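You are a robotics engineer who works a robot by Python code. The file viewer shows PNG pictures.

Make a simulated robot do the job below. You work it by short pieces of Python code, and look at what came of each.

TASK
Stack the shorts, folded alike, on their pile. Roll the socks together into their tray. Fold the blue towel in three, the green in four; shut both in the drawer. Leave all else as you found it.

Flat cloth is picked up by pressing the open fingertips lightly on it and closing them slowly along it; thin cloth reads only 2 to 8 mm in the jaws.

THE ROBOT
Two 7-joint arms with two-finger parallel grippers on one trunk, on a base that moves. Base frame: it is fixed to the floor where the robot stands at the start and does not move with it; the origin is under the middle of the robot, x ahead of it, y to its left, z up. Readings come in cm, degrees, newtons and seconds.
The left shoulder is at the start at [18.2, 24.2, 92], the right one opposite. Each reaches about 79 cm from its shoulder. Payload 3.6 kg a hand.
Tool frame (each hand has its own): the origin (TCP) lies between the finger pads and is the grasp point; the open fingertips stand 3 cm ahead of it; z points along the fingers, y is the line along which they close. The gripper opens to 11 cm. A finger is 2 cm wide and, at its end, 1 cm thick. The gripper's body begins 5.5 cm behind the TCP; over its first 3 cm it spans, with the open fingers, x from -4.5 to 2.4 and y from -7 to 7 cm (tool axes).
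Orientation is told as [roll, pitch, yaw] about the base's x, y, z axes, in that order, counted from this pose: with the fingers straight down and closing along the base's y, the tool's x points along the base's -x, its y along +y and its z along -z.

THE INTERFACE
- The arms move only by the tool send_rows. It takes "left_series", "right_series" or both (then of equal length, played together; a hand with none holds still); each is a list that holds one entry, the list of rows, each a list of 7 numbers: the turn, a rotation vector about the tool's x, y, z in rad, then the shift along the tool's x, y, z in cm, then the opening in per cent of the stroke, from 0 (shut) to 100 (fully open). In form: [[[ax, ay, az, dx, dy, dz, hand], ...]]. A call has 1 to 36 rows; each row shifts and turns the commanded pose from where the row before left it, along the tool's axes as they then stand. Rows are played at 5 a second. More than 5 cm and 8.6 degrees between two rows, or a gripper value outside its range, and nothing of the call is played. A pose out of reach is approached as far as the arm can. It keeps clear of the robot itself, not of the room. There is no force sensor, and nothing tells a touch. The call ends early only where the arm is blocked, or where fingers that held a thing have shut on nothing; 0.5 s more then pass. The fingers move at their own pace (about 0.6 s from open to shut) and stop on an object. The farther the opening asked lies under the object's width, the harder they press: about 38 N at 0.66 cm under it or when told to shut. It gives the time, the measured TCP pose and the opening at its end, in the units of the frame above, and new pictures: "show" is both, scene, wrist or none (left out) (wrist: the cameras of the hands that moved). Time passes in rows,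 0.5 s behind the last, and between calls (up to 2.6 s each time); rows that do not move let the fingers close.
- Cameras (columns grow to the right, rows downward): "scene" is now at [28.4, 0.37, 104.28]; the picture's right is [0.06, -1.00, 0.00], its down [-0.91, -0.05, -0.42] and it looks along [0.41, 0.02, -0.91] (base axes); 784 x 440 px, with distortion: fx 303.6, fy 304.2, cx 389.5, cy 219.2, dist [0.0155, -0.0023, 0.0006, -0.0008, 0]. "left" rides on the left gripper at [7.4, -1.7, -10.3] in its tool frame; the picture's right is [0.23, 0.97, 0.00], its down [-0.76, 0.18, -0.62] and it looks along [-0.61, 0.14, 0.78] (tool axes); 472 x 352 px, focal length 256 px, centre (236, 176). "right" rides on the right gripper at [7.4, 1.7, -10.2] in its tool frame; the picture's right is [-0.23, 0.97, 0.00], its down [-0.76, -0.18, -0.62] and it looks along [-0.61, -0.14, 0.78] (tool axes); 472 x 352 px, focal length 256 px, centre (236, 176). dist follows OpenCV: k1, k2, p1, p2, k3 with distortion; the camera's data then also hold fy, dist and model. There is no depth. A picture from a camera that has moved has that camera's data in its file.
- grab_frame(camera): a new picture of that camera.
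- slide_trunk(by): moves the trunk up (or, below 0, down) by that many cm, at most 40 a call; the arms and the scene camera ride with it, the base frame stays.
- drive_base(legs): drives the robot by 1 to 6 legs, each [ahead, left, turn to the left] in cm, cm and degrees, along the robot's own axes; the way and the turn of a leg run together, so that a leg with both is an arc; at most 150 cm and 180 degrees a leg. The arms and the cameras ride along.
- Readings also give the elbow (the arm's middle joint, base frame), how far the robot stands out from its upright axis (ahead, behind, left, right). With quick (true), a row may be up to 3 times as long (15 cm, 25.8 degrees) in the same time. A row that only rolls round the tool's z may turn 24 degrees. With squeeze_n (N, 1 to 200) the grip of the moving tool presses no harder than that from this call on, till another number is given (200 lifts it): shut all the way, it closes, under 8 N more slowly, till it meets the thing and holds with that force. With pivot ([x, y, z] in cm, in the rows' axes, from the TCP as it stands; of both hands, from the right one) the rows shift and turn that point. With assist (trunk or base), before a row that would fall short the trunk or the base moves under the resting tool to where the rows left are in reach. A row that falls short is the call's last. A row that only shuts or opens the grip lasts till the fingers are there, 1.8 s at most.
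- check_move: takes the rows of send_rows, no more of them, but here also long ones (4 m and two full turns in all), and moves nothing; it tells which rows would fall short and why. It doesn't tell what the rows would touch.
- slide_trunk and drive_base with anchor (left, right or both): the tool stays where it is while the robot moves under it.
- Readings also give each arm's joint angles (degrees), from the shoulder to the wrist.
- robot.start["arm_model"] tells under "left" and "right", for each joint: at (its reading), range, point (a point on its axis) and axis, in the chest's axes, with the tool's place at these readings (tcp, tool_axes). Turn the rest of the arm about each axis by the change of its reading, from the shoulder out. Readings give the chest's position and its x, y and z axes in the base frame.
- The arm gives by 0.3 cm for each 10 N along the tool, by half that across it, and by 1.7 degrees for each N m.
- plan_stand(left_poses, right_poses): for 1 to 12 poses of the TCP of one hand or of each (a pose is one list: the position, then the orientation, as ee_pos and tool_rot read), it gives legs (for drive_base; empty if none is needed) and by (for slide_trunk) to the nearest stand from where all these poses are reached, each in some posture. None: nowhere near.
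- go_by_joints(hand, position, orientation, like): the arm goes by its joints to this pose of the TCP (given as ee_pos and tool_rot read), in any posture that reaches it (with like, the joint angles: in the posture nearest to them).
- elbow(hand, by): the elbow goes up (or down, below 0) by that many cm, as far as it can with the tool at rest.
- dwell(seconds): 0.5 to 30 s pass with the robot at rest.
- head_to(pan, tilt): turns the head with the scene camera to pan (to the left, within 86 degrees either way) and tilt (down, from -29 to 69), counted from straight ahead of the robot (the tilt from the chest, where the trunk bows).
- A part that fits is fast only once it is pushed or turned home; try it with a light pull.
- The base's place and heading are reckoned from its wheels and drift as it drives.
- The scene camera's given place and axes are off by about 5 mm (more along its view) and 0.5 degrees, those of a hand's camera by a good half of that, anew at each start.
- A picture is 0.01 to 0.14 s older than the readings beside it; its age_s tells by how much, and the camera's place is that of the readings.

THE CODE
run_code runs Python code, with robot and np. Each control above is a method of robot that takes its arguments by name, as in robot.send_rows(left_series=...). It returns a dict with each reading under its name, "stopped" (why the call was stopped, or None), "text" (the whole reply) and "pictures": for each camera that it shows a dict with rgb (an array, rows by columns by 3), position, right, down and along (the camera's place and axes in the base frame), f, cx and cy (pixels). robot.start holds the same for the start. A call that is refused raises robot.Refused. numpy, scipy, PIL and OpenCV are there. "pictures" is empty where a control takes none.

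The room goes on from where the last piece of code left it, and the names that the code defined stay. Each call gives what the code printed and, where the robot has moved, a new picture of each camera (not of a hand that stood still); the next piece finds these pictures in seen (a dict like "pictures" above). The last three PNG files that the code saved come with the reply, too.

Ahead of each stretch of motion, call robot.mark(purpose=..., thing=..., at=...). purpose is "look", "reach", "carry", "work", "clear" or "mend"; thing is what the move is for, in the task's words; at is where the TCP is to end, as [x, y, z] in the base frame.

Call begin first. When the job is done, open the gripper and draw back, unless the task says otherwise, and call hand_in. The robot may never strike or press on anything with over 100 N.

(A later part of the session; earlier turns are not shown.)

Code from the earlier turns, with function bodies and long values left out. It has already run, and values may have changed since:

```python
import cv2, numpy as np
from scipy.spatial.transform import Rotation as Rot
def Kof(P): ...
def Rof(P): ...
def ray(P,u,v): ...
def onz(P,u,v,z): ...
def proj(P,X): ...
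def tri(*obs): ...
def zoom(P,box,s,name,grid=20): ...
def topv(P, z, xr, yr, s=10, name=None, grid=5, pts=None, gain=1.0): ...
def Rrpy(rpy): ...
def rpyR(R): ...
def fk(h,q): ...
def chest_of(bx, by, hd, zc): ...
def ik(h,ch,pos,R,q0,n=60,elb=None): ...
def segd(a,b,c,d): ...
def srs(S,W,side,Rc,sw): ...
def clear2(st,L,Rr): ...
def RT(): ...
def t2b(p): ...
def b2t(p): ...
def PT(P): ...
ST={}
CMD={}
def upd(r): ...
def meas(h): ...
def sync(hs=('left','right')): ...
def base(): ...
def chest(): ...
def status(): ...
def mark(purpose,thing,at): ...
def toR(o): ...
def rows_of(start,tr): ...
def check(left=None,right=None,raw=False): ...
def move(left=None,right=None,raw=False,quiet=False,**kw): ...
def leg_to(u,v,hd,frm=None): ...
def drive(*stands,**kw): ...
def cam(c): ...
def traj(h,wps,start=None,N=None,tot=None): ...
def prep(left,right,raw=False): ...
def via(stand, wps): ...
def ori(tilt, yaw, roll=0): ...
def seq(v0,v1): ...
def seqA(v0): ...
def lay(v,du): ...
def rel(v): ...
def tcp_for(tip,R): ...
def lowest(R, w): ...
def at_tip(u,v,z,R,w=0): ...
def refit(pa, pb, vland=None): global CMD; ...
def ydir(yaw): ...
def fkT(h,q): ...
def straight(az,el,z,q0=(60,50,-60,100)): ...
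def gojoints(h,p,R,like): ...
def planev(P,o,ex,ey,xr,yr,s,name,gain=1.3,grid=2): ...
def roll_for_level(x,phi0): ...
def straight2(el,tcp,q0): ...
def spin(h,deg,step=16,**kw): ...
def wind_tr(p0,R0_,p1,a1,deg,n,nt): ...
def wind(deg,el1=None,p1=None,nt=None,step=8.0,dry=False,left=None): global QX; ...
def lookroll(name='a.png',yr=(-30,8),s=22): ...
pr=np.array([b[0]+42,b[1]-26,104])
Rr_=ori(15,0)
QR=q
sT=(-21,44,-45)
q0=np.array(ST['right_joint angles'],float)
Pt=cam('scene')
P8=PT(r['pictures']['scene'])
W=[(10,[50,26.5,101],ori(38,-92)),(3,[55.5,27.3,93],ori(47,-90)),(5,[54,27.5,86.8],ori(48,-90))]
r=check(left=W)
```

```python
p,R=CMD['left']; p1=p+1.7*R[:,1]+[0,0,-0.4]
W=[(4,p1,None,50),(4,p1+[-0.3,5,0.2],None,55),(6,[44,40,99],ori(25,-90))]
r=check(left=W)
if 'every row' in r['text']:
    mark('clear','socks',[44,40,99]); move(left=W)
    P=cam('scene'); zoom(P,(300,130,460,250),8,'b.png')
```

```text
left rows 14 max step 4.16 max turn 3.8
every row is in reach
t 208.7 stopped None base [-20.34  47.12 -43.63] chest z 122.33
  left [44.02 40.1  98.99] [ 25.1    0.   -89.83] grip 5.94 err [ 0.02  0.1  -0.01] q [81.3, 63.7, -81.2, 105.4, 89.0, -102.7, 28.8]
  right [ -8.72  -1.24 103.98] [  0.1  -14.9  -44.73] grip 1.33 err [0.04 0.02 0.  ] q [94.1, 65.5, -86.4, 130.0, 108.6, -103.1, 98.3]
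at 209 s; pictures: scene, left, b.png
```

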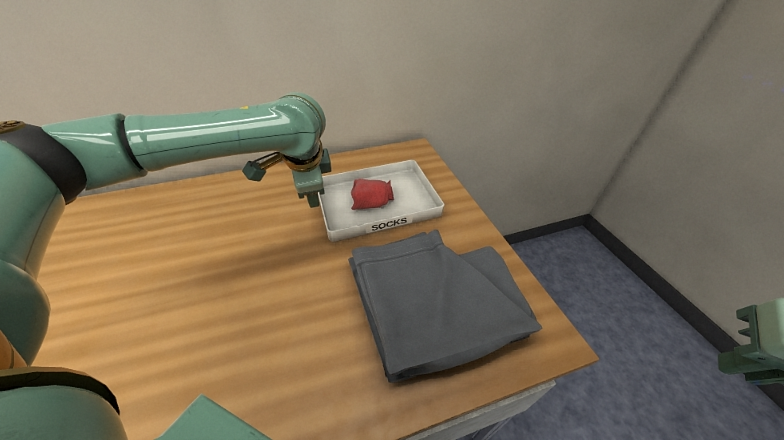

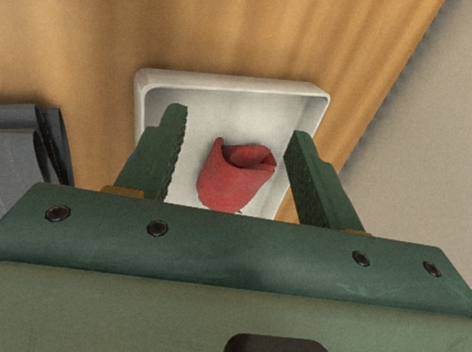

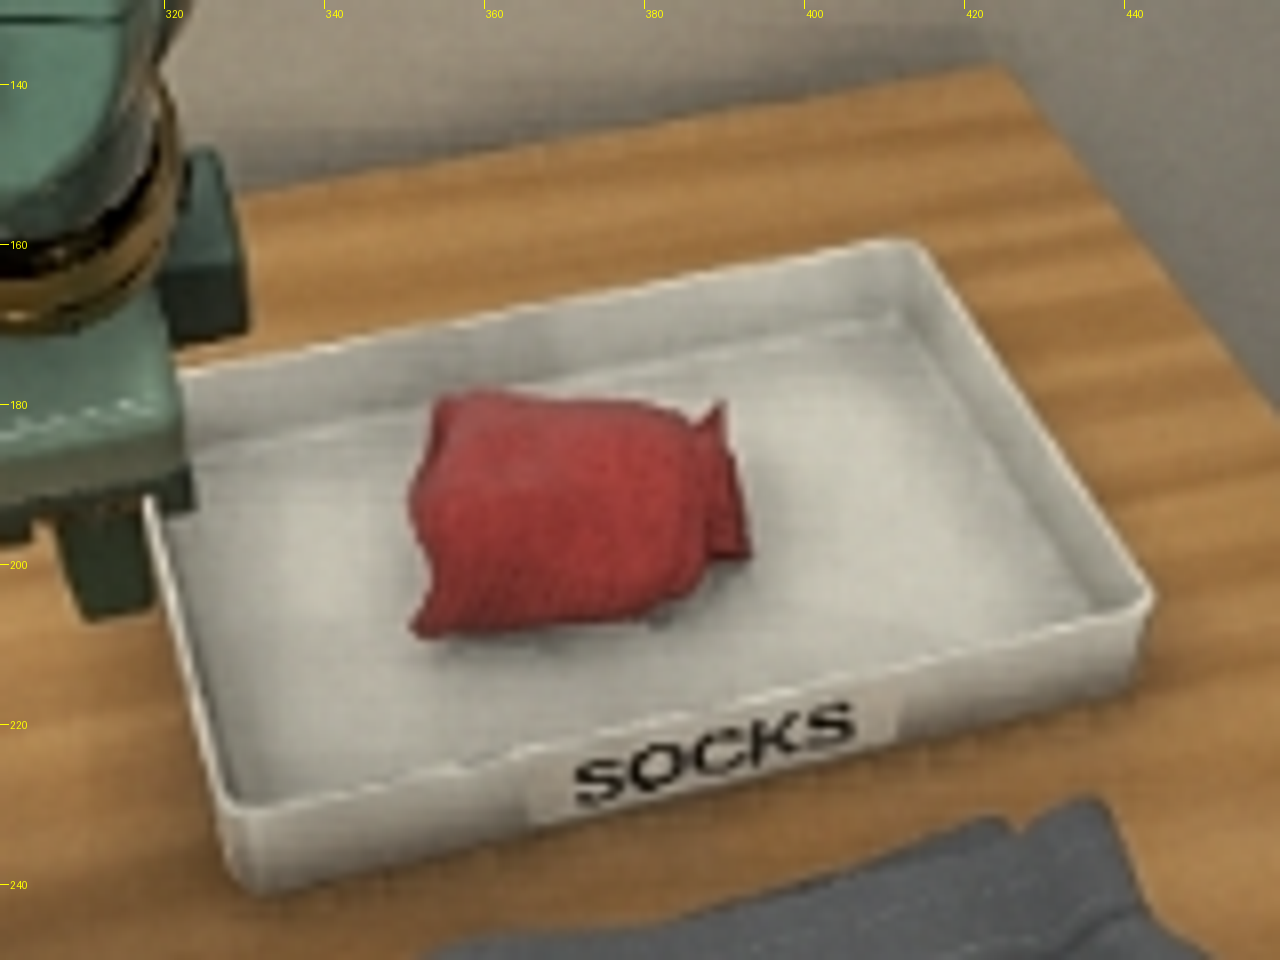

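```python
sB=(-18,122,0)
mark('reach','blue towel',[48.5,135,85.5])
move(left=via(sB,[(9,[36,147,104],ori(25,0),45)]),right=via(sB,[(9,[30,100,104],ori(25,0),45)]))
r=upd(robot.head_to(pan=8,tilt=50))
r=drive((-24,103,-43),(-18.5,120,1))
raw=r['pictures']['scene']; P9=PT(raw); topv(P9,82.3,(-5,82),(60,175),10,'a.png',gain=1.1)
```

```text
t 210.8 stopped None base [-20.34  47.12 -43.63] chest z 122.41
  left [ 35.98  27.99 104.03] [ -0.3  -25.   -43.53] grip 5.04 err [-0.01  0.04  0.03] q [86.3, 52.7, -78.4, 108.5, 94.0, -96.5, 84.9]
  right [ -0.78  -1.92 104.  ] [  0.2  -25.   -43.63] grip 4.93 err [-0.    0.01 -0.  ] q [91.5, 53.6, -85.7, 122.9, 94.7, -99.7, 101.0]
t 218.1 stopped None base [-19.49 120.77   2.17] chest z 122.42
  left [ 33.58 148.15 103.99] [ -0.2  -25.     1.97] grip 5.04 err [0. 0. 0.] q [86.2, 52.7, -78.3, 108.5, 93.9, -96.4, 84.6]
  right [ 29.38 100.95 103.98] [  0.   -24.9    2.17] grip 4.93 err [0. 0. 0.] q [91.5, 53.6, -85.8, 122.9, 94.7, -99.8, 101.0]
at 218 s; pictures: scene, right, left, a.png
```

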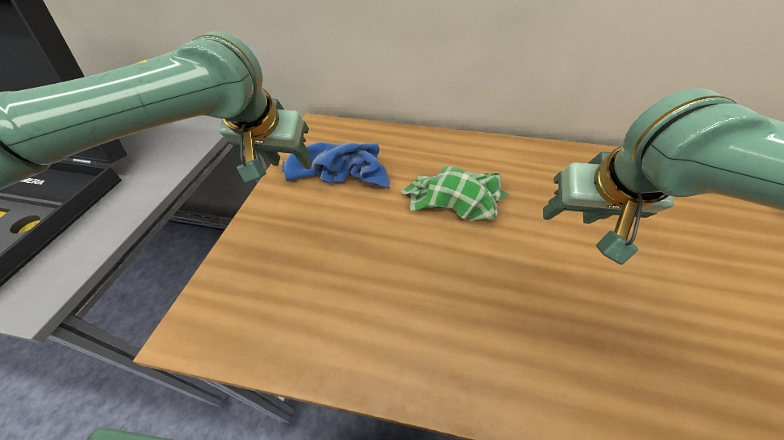

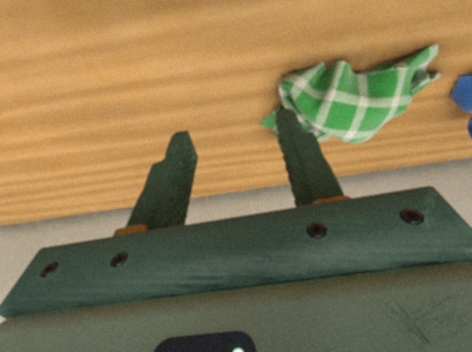

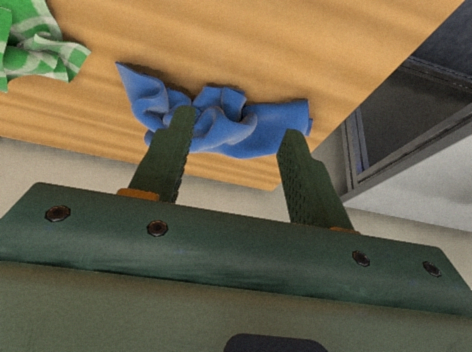

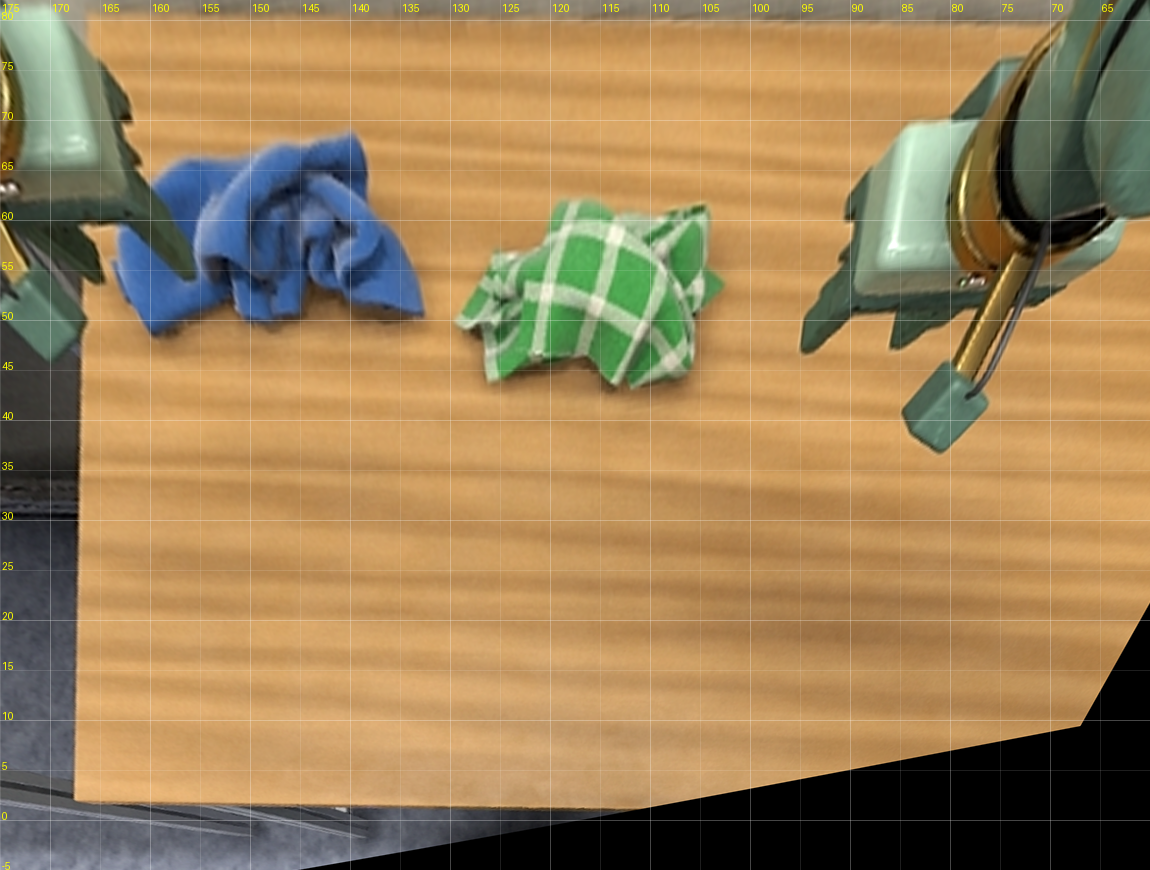

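```python
pa=onz(P9,133.5,361,82.2); pb=onz(P9,470,438.5,82.2); print(pa,pb)
refit(pa,pb,(pa,168.3)); status()
P9=cam('scene'); L9=cam('left'); R9=cam('right')
zoom(P9,(270,130,410,205),10,'a.png',grid=10); zoom(L9,(100,45,330,175),6,'b.png',grid=10)
print('corner1',tri((P9,390,187.5),(L9,115,62)))
print('left bit',tri((P9,287,181),(L9,307,99)))
```

```text
[  2.03 167.47  82.2 ] [  1.16 111.55  82.2 ]
{'x': 44.99271824614725, 'y': -36.43879367901647, 'th': -7.359872240786956}
t 218.1 stopped None base [-20.79 121.27   3.06] chest z 122.42
  left [ 31.84 149.48 103.99] [ -0.2  -25.     2.86] grip 5.04 err [-0.  0.  0.] q [86.2, 52.7, -78.3, 108.5, 93.9, -96.4, 84.6]
  right [ 28.38 102.22 103.98] [  0.   -24.9    3.06] grip 4.93 err [0. 0. 0.] q [91.5, 53.6, -85.8, 122.9, 94.7, -99.8, 101.0]
corner1 (array([ 50.21, 134.18,  81.1 ]), [0.15352112776427196, 0.1535211277642901])
left bit (array([ 50.59, 164.25,  77.59]), [0.24101447621329522, 0.24101447621327385])
at 218 s; pictures: a.png, b.png
```

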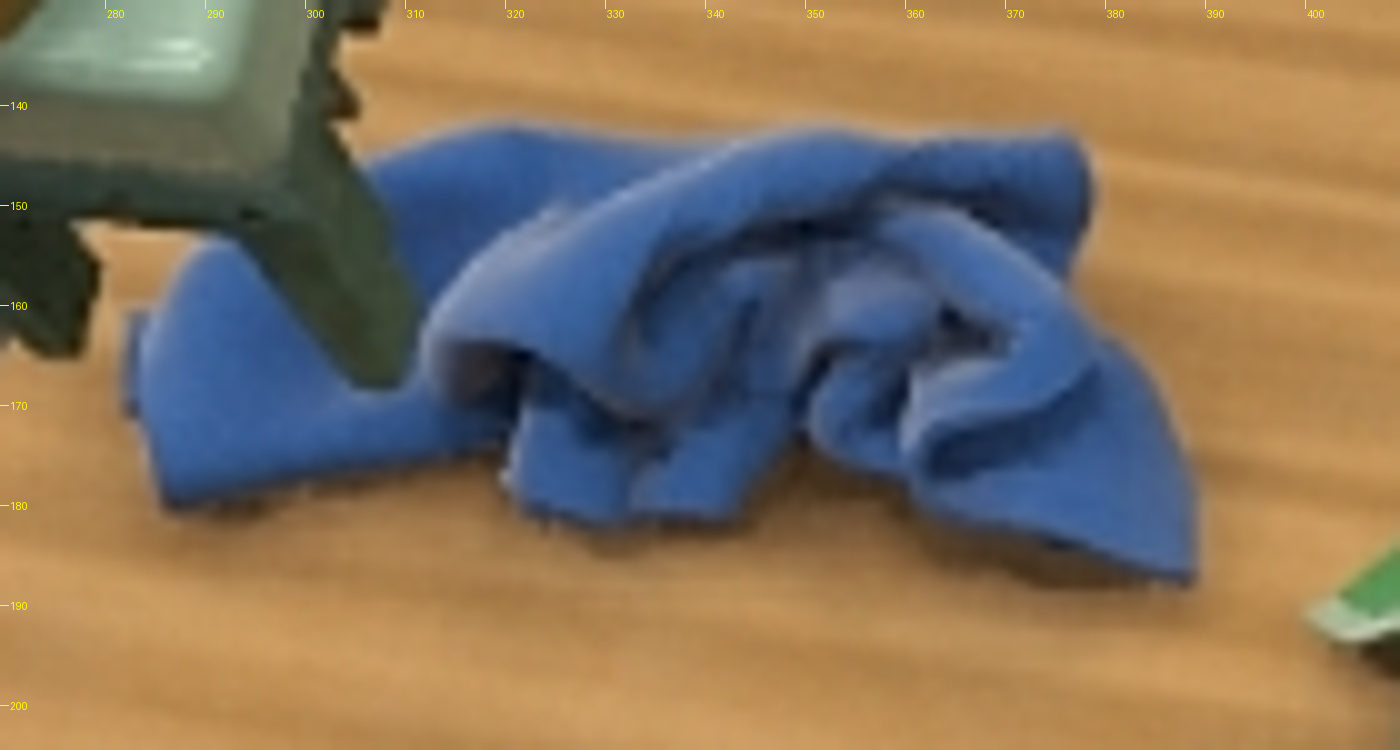

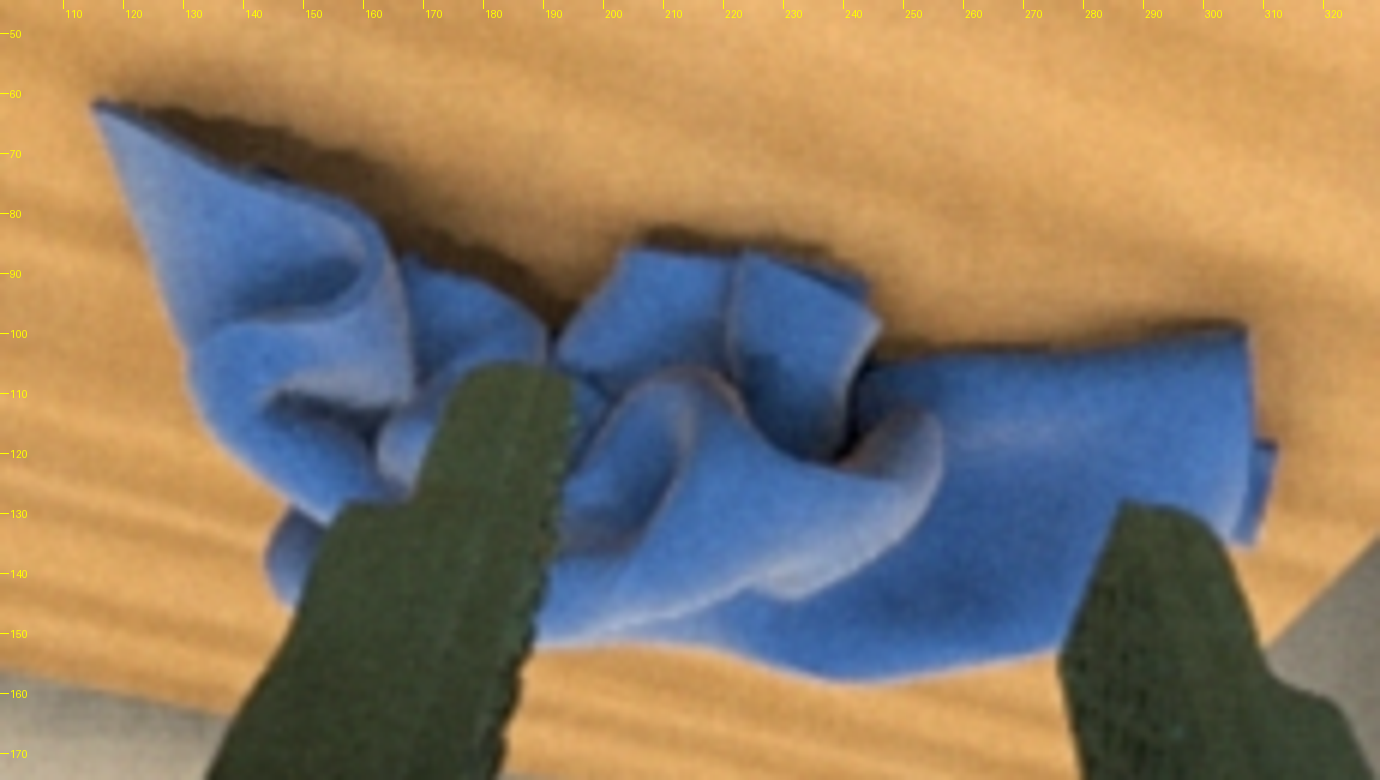

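```python
def orz(yaw,tilt,roll=0):
    # lean about the closing line (fingers toward the hand's heading), then turn by yaw
    return Rrpy([roll,-tilt,yaw])
mark('reach','blue towel',[51,136,85.5])
r=upd(robot.slide_trunk(by=-9)); sync()
W=[(7,[49,135.5,90.5],orz(20,30),60)]
r=check(left=W+[(3,[51,136.3,85.3])])
if 'every row' in r['text']:
    move(left=W); L=cam('left'); zoom(L,(130,30,430,230),5,'b.png',grid=20); topv(L,82.8,(42,66),(124,152),34,'a.png',grid=2)
```

```text
left rows 11 max step 4.5 max turn 2.3
every row is in reach
t 222.1 stopped None base [-20.78 121.26   2.96] chest z 113.44
  left [ 49.05 135.49  90.3 ] [  0.1  -30.1   20.16] grip 6.62 err [ 0.05 -0.01 -0.2 ] q [87.9, 9.9, -76.3, 58.9, 74.2, -95.4, 94.7]
  right [ 28.37 102.19  95.  ] [  0.   -25.     3.06] grip 4.93 err [ 0.04  0.02 -0.1 ] q [92.4, 55.9, -81.4, 129.5, 95.9, -104.8, 106.0]
at 222 s; pictures: scene, right, left, b.png, a.png
```

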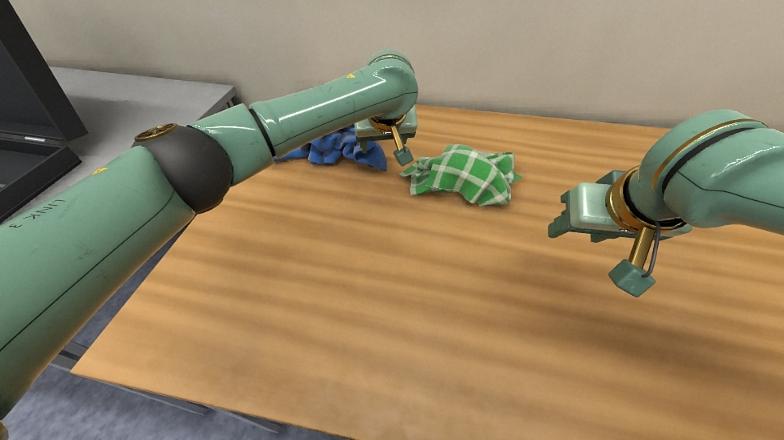

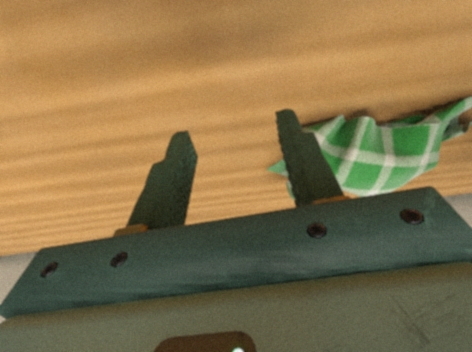

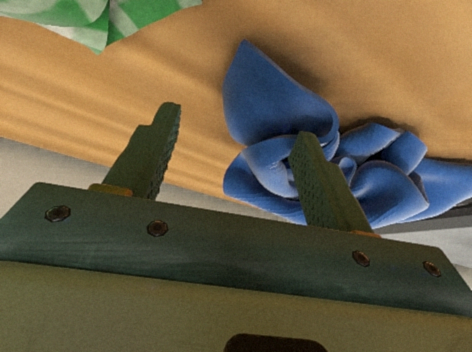

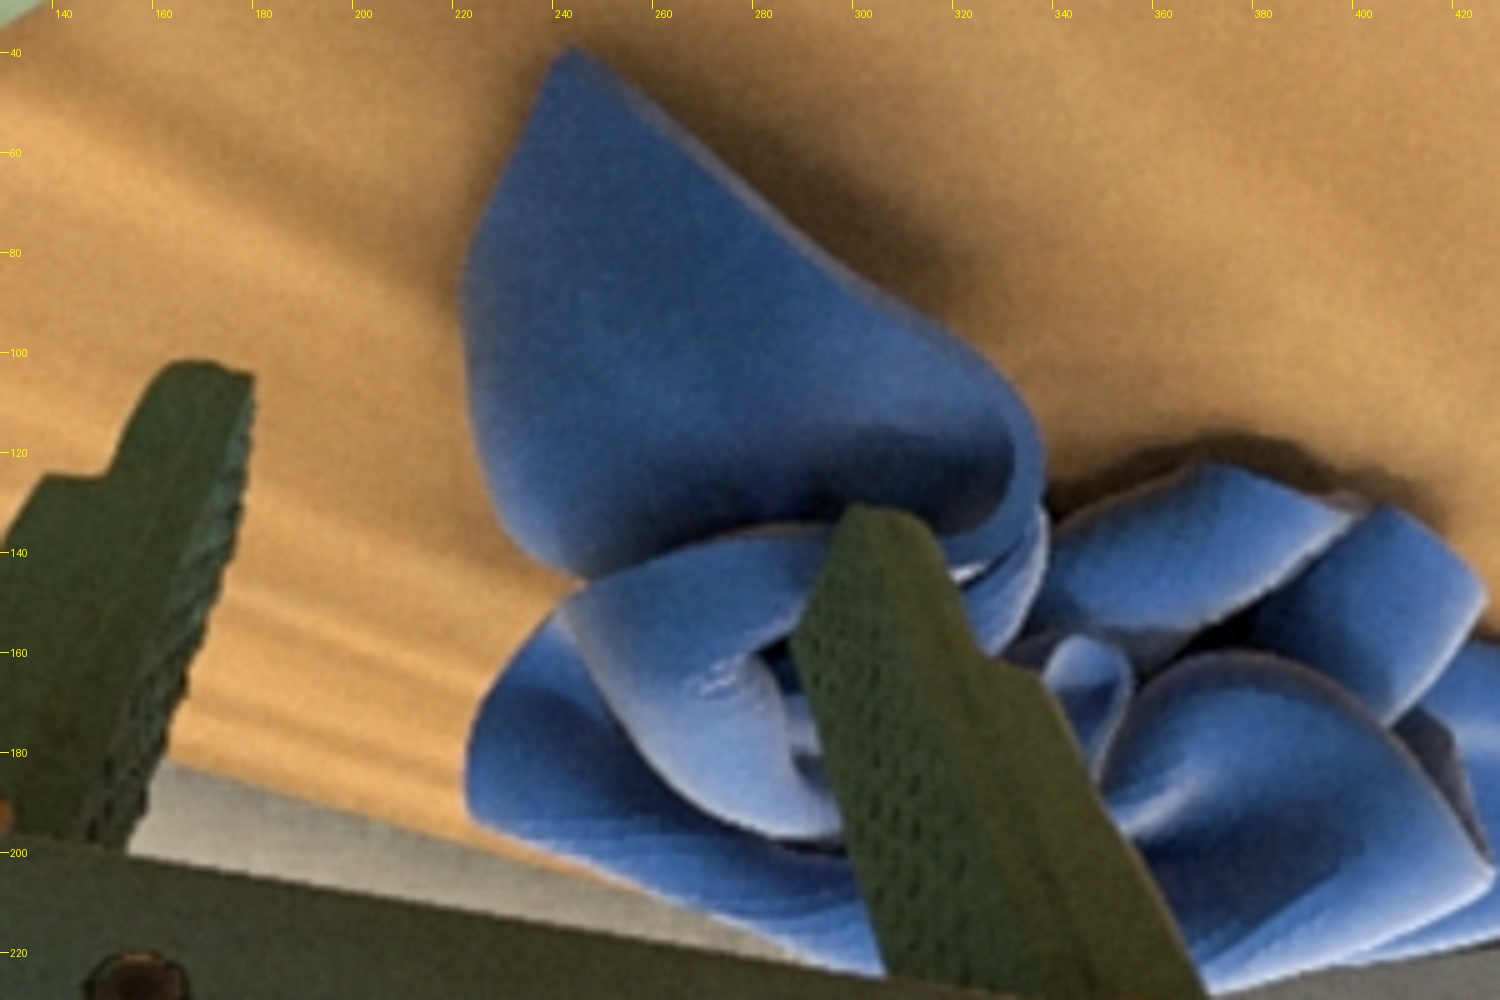

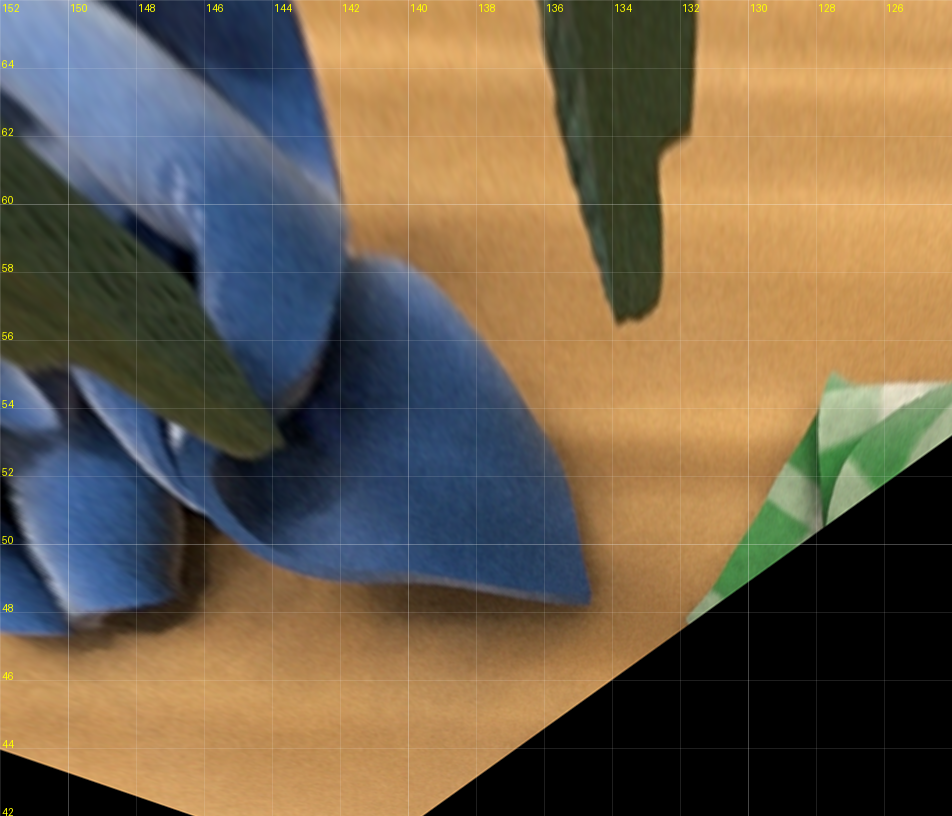

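```python
g=np.array([49.9,136.5,85.35])
move(left=[(2,g+[-0.3,-0.2,2],orz(32,30)),(2,g),(1,g),(6,g+0.01,None,0)])
```

```text
t 226.3 stopped None base [-20.78 121.26   2.96] chest z 113.45
  left [ 49.96 136.5   85.59] [  0.2  -30.3   32.06] grip 1.12 err [ 0.05 -0.01  0.23] q [85.2, 3.0, -77.5, 44.0, 68.4, -91.1, 100.4]
  right [ 28.3  102.2   95.04] [  0.   -25.     3.06] grip 4.93 err [-0.03  0.02 -0.06] q [92.4, 55.8, -81.4, 129.5, 95.9, -104.8, 106.0]
at 226 s; pictures: scene, left
```

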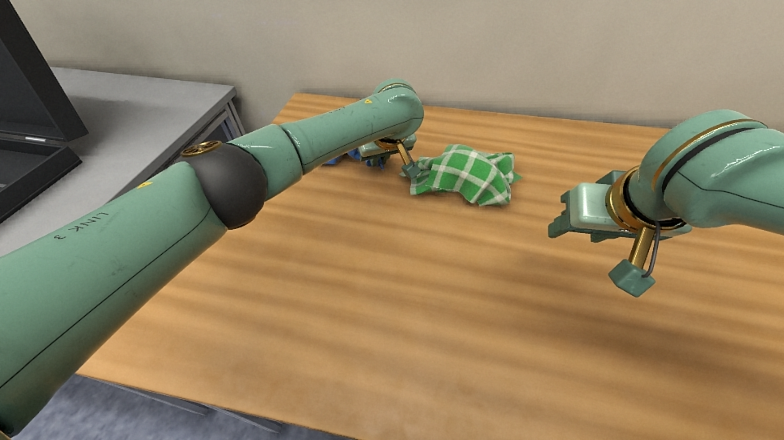

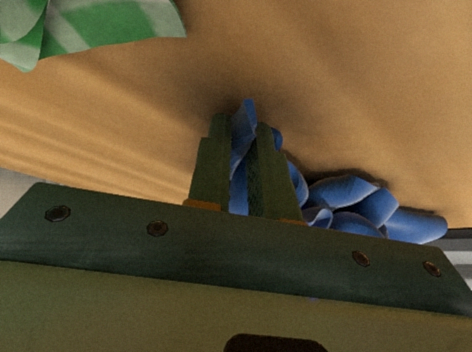

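```python
W=[(4,[48,139,96],orz(25,35)),(9,[32,138,122],orz(-20,65))]
r=check(left=W)
if 'every row' in r['text']:
    mark('work','blue towel',[32,138,142]); move(left=W)
    r=upd(robot.slide_trunk(by=20)); sync(); status()
    P=cam('scene')
```

```text
left rows 13 max step 4.0 max turn 6.0
every row is in reach
t 229.4 stopped None base [-20.78 121.26   2.96] chest z 113.42
  left [ 32.03 137.97 121.86] [  0.3  -64.7  -19.94] grip 1.01 err [ 0.03 -0.03 -0.14] q [103.8, 46.2, -56.4, 123.9, 87.7, -94.8, 80.6]
  right [ 28.37 102.18  94.97] [  0.1  -25.     3.06] grip 4.93 err [ 0.04 -0.   -0.13] q [92.4, 55.9, -81.4, 129.5, 95.9, -104.8, 106.0]
t 232.6 stopped None base [-20.78 121.26   2.96] chest z 133.42
  left [ 32.13 138.   141.75] [ -0.   -64.9  -20.04] grip 1.01 err [0. 0. 0.] q [93.9, 43.2, -58.8, 113.0, 82.4, -86.3, 70.3]
  right [ 28.36 102.22 114.93] [  0.1  -24.8    3.06] grip 4.93 err [0. 0. 0.] q [83.7, 51.1, -81.2, 117.1, 94.3, -100.8, 97.1]
at 233 s; pictures: scene, right, left
```

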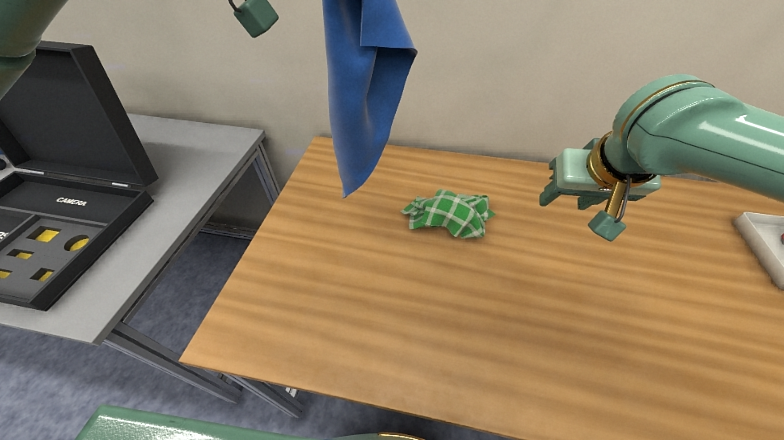

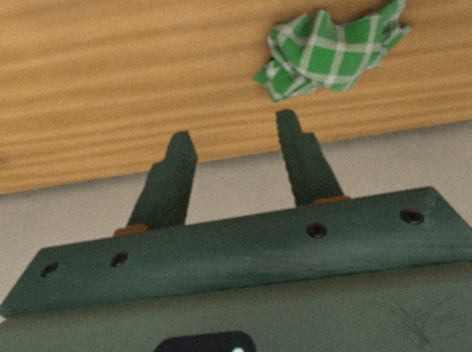

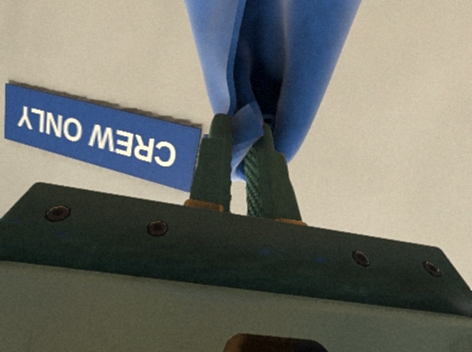

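```python
Pa=cam('scene')
mark('look','blue towel',CMD['left'][0])
r=upd(robot.head_to(pan=8,tilt=33)); P=PT(r['pictures']['scene'])
zoom(P,(250,30,500,320),4,'a.png')
p,R=meas('left'); d=p-P['position']; d[2]=0; d/=np.linalg.norm(d); ex=np.array([d[1],-d[0],0])
planev(P,p*[1,1,0]+[2,0,0],ex,[0,0,1],(-25,25),(80,150),14,'b.png',grid=5)
```

```text
at 237 s; pictures: scene, a.png, b.png
```

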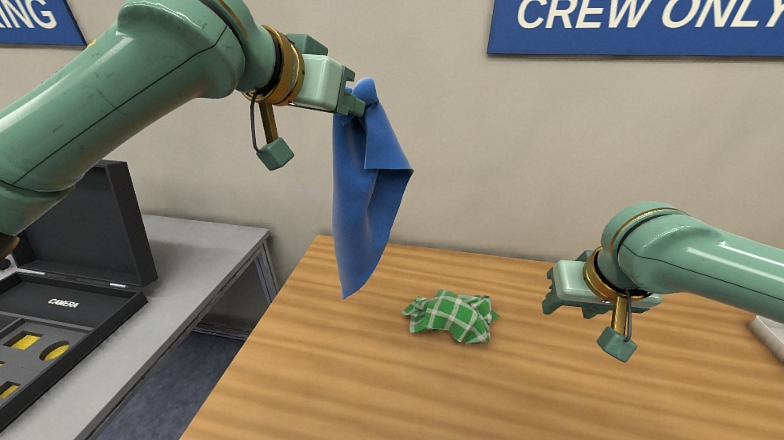

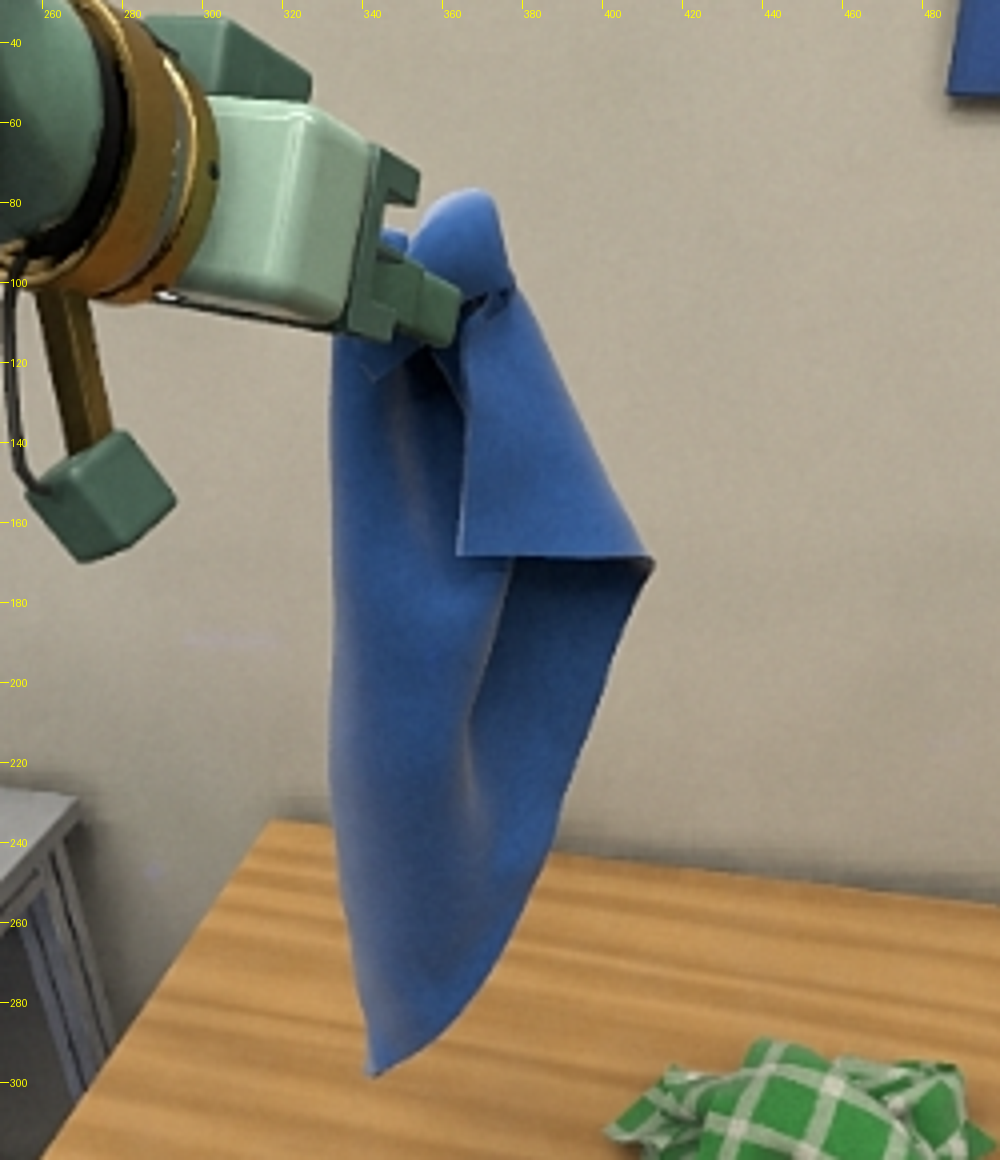

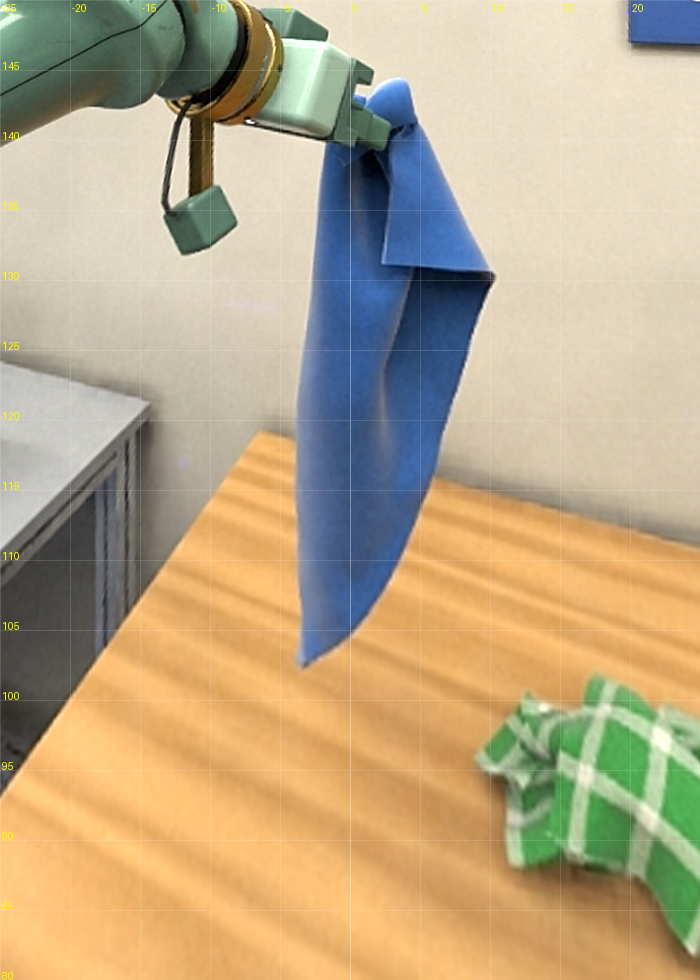

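```python
def aim(az,el,camera='down',spin=0):
    a=np.array([np.cos(np.radians(el))*np.cos(np.radians(az)),np.cos(np.radians(el))*np.sin(np.radians(az)),np.sin(np.radians(el))])
    x=np.array([0,0,-1. if camera=='down' else 1.]); x=x-a*(x@a); x/=np.linalg.norm(x)
    return np.stack([x,np.cross(a,x),a],1)@Rot.from_euler('z',spin,degrees=True).as_matrix()
Ra=aim(70,22); tipg=np.array([23,125,107.])
Lw=[(14,[21,123,145],orz(-25,65))]
Rw=[(14,tipg-13*Ra[:,2],Ra,70)]
r=check(left=Lw,right=Rw+[(4,tipg+[0,0,2])])
```

```text
left rows 18 max step 1.35 max turn 0.4
right rows 18 max step 4.35 max turn 7.5
every row is in reach
at 237 s; pictures: scene
```

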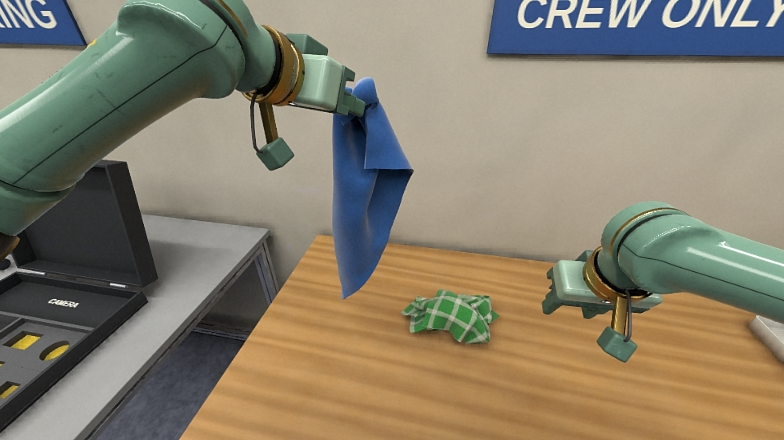

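```python
mark('reach','blue towel',tipg+[0,0,2])
move(left=Lw,right=Rw)
P=cam('scene'); R=cam('right'); zoom(P,(300,30,560,400),3,'a.png'); zoom(R,(60,0,400,240),4,'b.png')
```

```text
t 240.4 stopped None base [-20.78 121.26   2.96] chest z 133.39
  left [ 20.92 122.99 145.08] [ -0.5  -65.   -24.34] grip 1.01 err [-0.08 -0.01  0.08] q [111.3, 24.1, -66.5, 121.5, 91.8, -103.8, 103.2]
  right [ 18.86 113.66 102.23] [-179.3   -68.1  -110.74] grip 7.7 err [-0.01 -0.01  0.1 ] q [2.8, 23.5, -25.5, 86.8, -47.9, 65.3, 37.7]
at 241 s; pictures: scene, right, left, a.png, b.png
```

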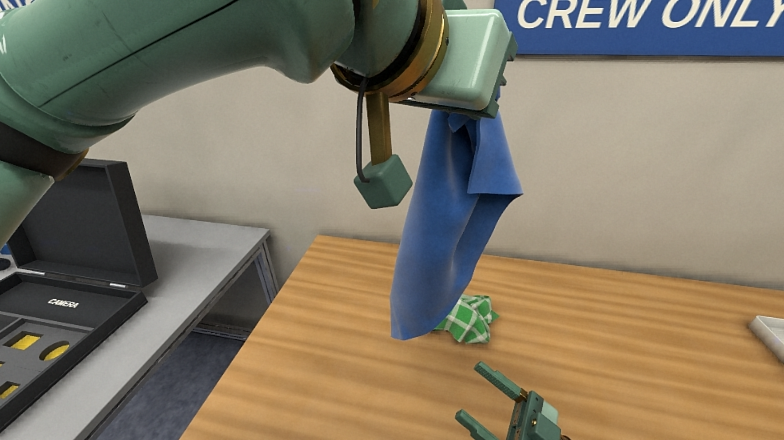

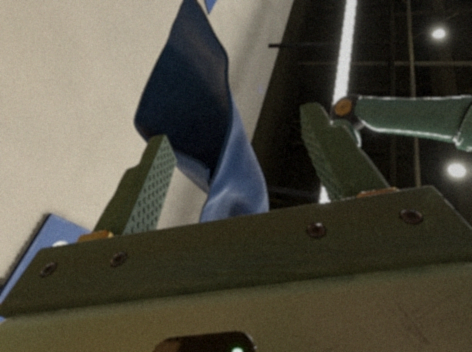

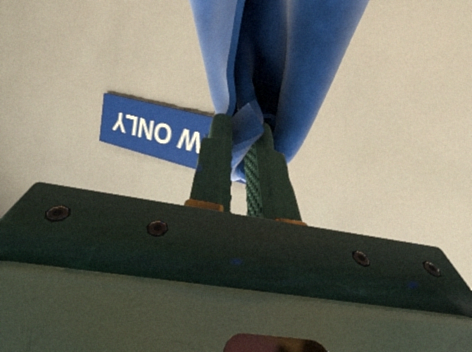

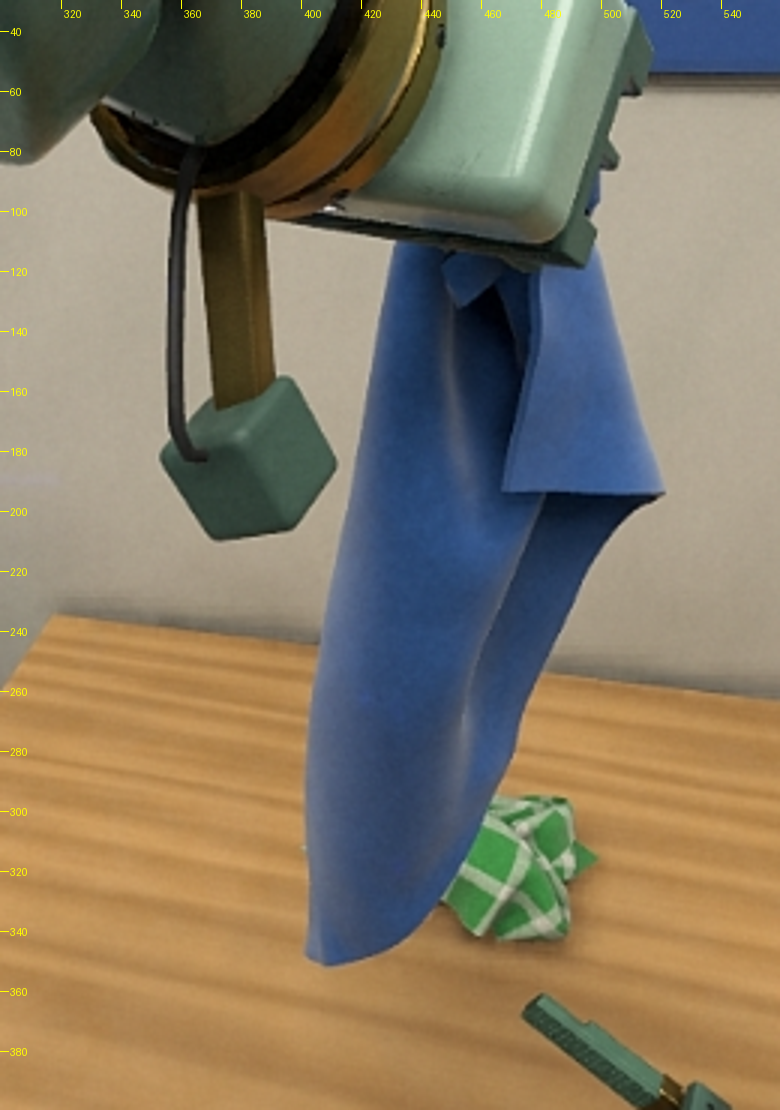

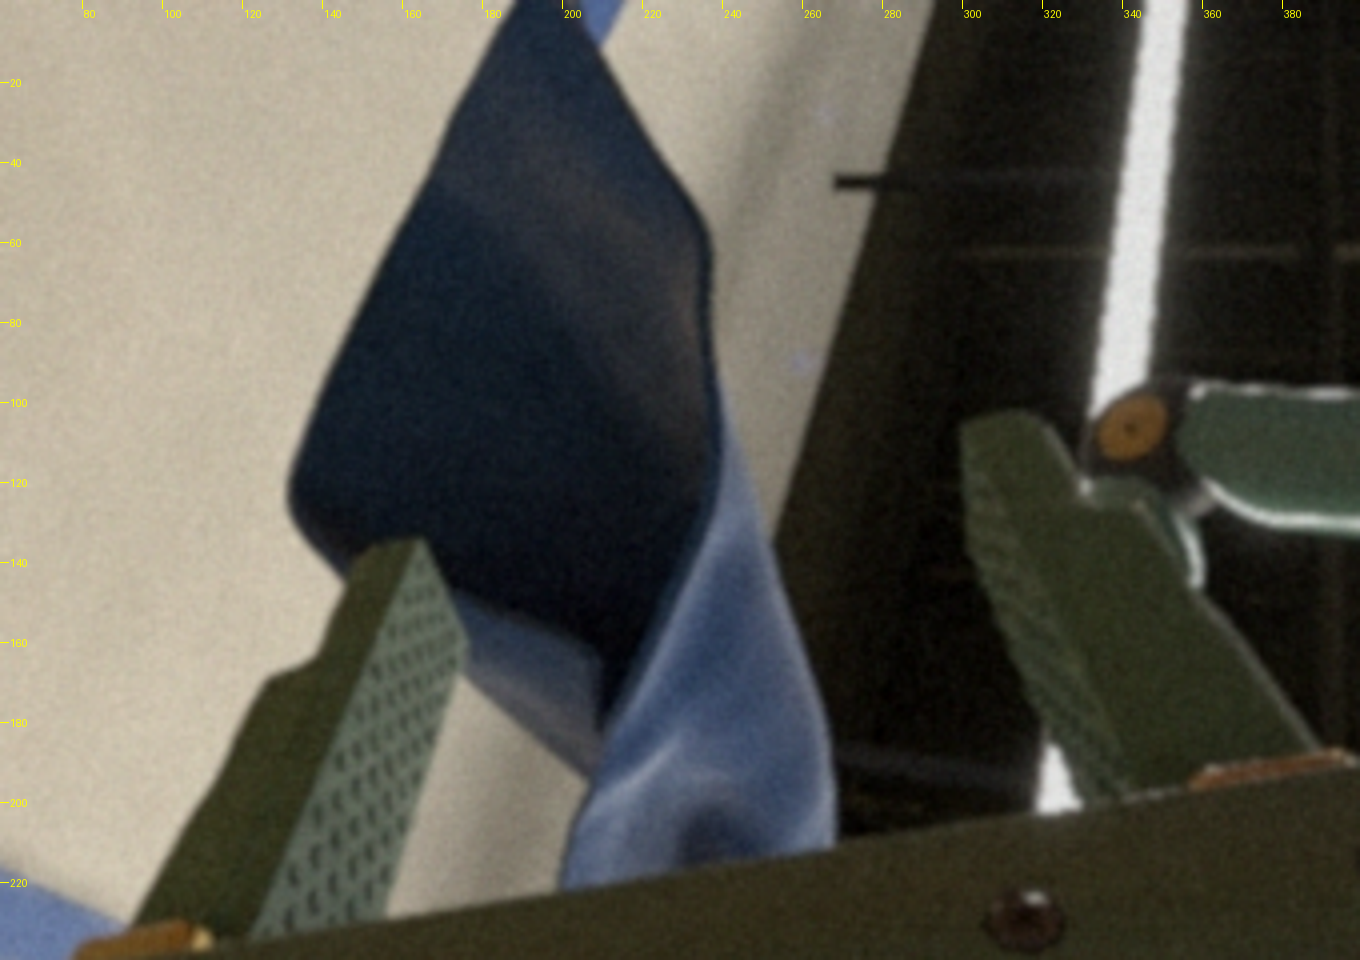

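```python
P=cam('scene'); R=cam('right')
zoom(P,(370,280,490,370),9,'a.png',grid=10); zoom(R,(110,0,300,150),6,'b.png',grid=10)
print(tri((P,402,349),(R,194,-12)))
def epi(Pa,u,v,Pb,ds):
    w=ray(Pa,u,v); 
    for d in ds:
        X=Pa['position']+w*d; print('  ',d,X,proj(Pb,X)[0])
print('scene tip ray in right cam'); epi(P,402,349,R,range(46,66,2))
print('right pt (236,58) in scene'); epi(R,236,58,P,range(18,32,2))
print('right pt (132,122) in scene'); epi(R,132,122,P,range(22,40,3))
```

```text
(array([ 25.39, 127.36, 100.41]), [0.19645883020351684, 0.19645883020350716])
scene tip ray in right cam
   46 [ 17.04 126.43 112.64] [306.33 114.72]
   48 [ 18.15 126.57 110.98] [295.45 101.59]
   50 [ 19.25 126.71 109.32] [283.67  87.37]
   52 [ 20.36 126.85 107.66] [270.86  71.9 ]
   54 [ 21.47 126.99 106.01] [256.87  55.01]
   56 [ 22.58 127.13 104.35] [241.55  36.51]
   58 [ 23.68 127.27 102.69] [224.68  16.15]
   60 [ 24.79 127.41 101.03] [206.03  -6.37]
   62 [ 25.9  127.55  99.37] [185.29 -31.41]
   64 [ 27.01 127.69  97.71] [162.09 -59.42]
right pt (236,58) in scene
   18 [ 20.97 121.38 101.94] [434.4  372.62]
   20 [ 21.63 122.87 103.1 ] [426.2  363.16]
   22 [ 22.29 124.37 104.25] [418.07 353.77]
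   24 [ 22.95 125.86 105.41] [409.99 344.45]
   26 [ 23.62 127.35 106.56] [401.97 335.21]
   28 [ 24.28 128.85 107.71] [394.   326.03]
   30 [ 24.94 130.34 108.87] [386.09 316.92]
right pt (132,122) in scene
   22 [ 29.31 117.96 104.94] [457.89 322.81]
   25 [ 31.26 119.33 106.77] [451.61 306.43]
   28 [ 33.21 120.69 108.59] [445.52 290.55]
   31 [ 35.16 122.06 110.42] [439.61 275.16]
   34 [ 37.11 123.42 112.24] [433.88 260.21]
   37 [ 39.06 124.79 114.07] [428.31 245.7 ]
at 244 s; pictures: a.png, b.png
```

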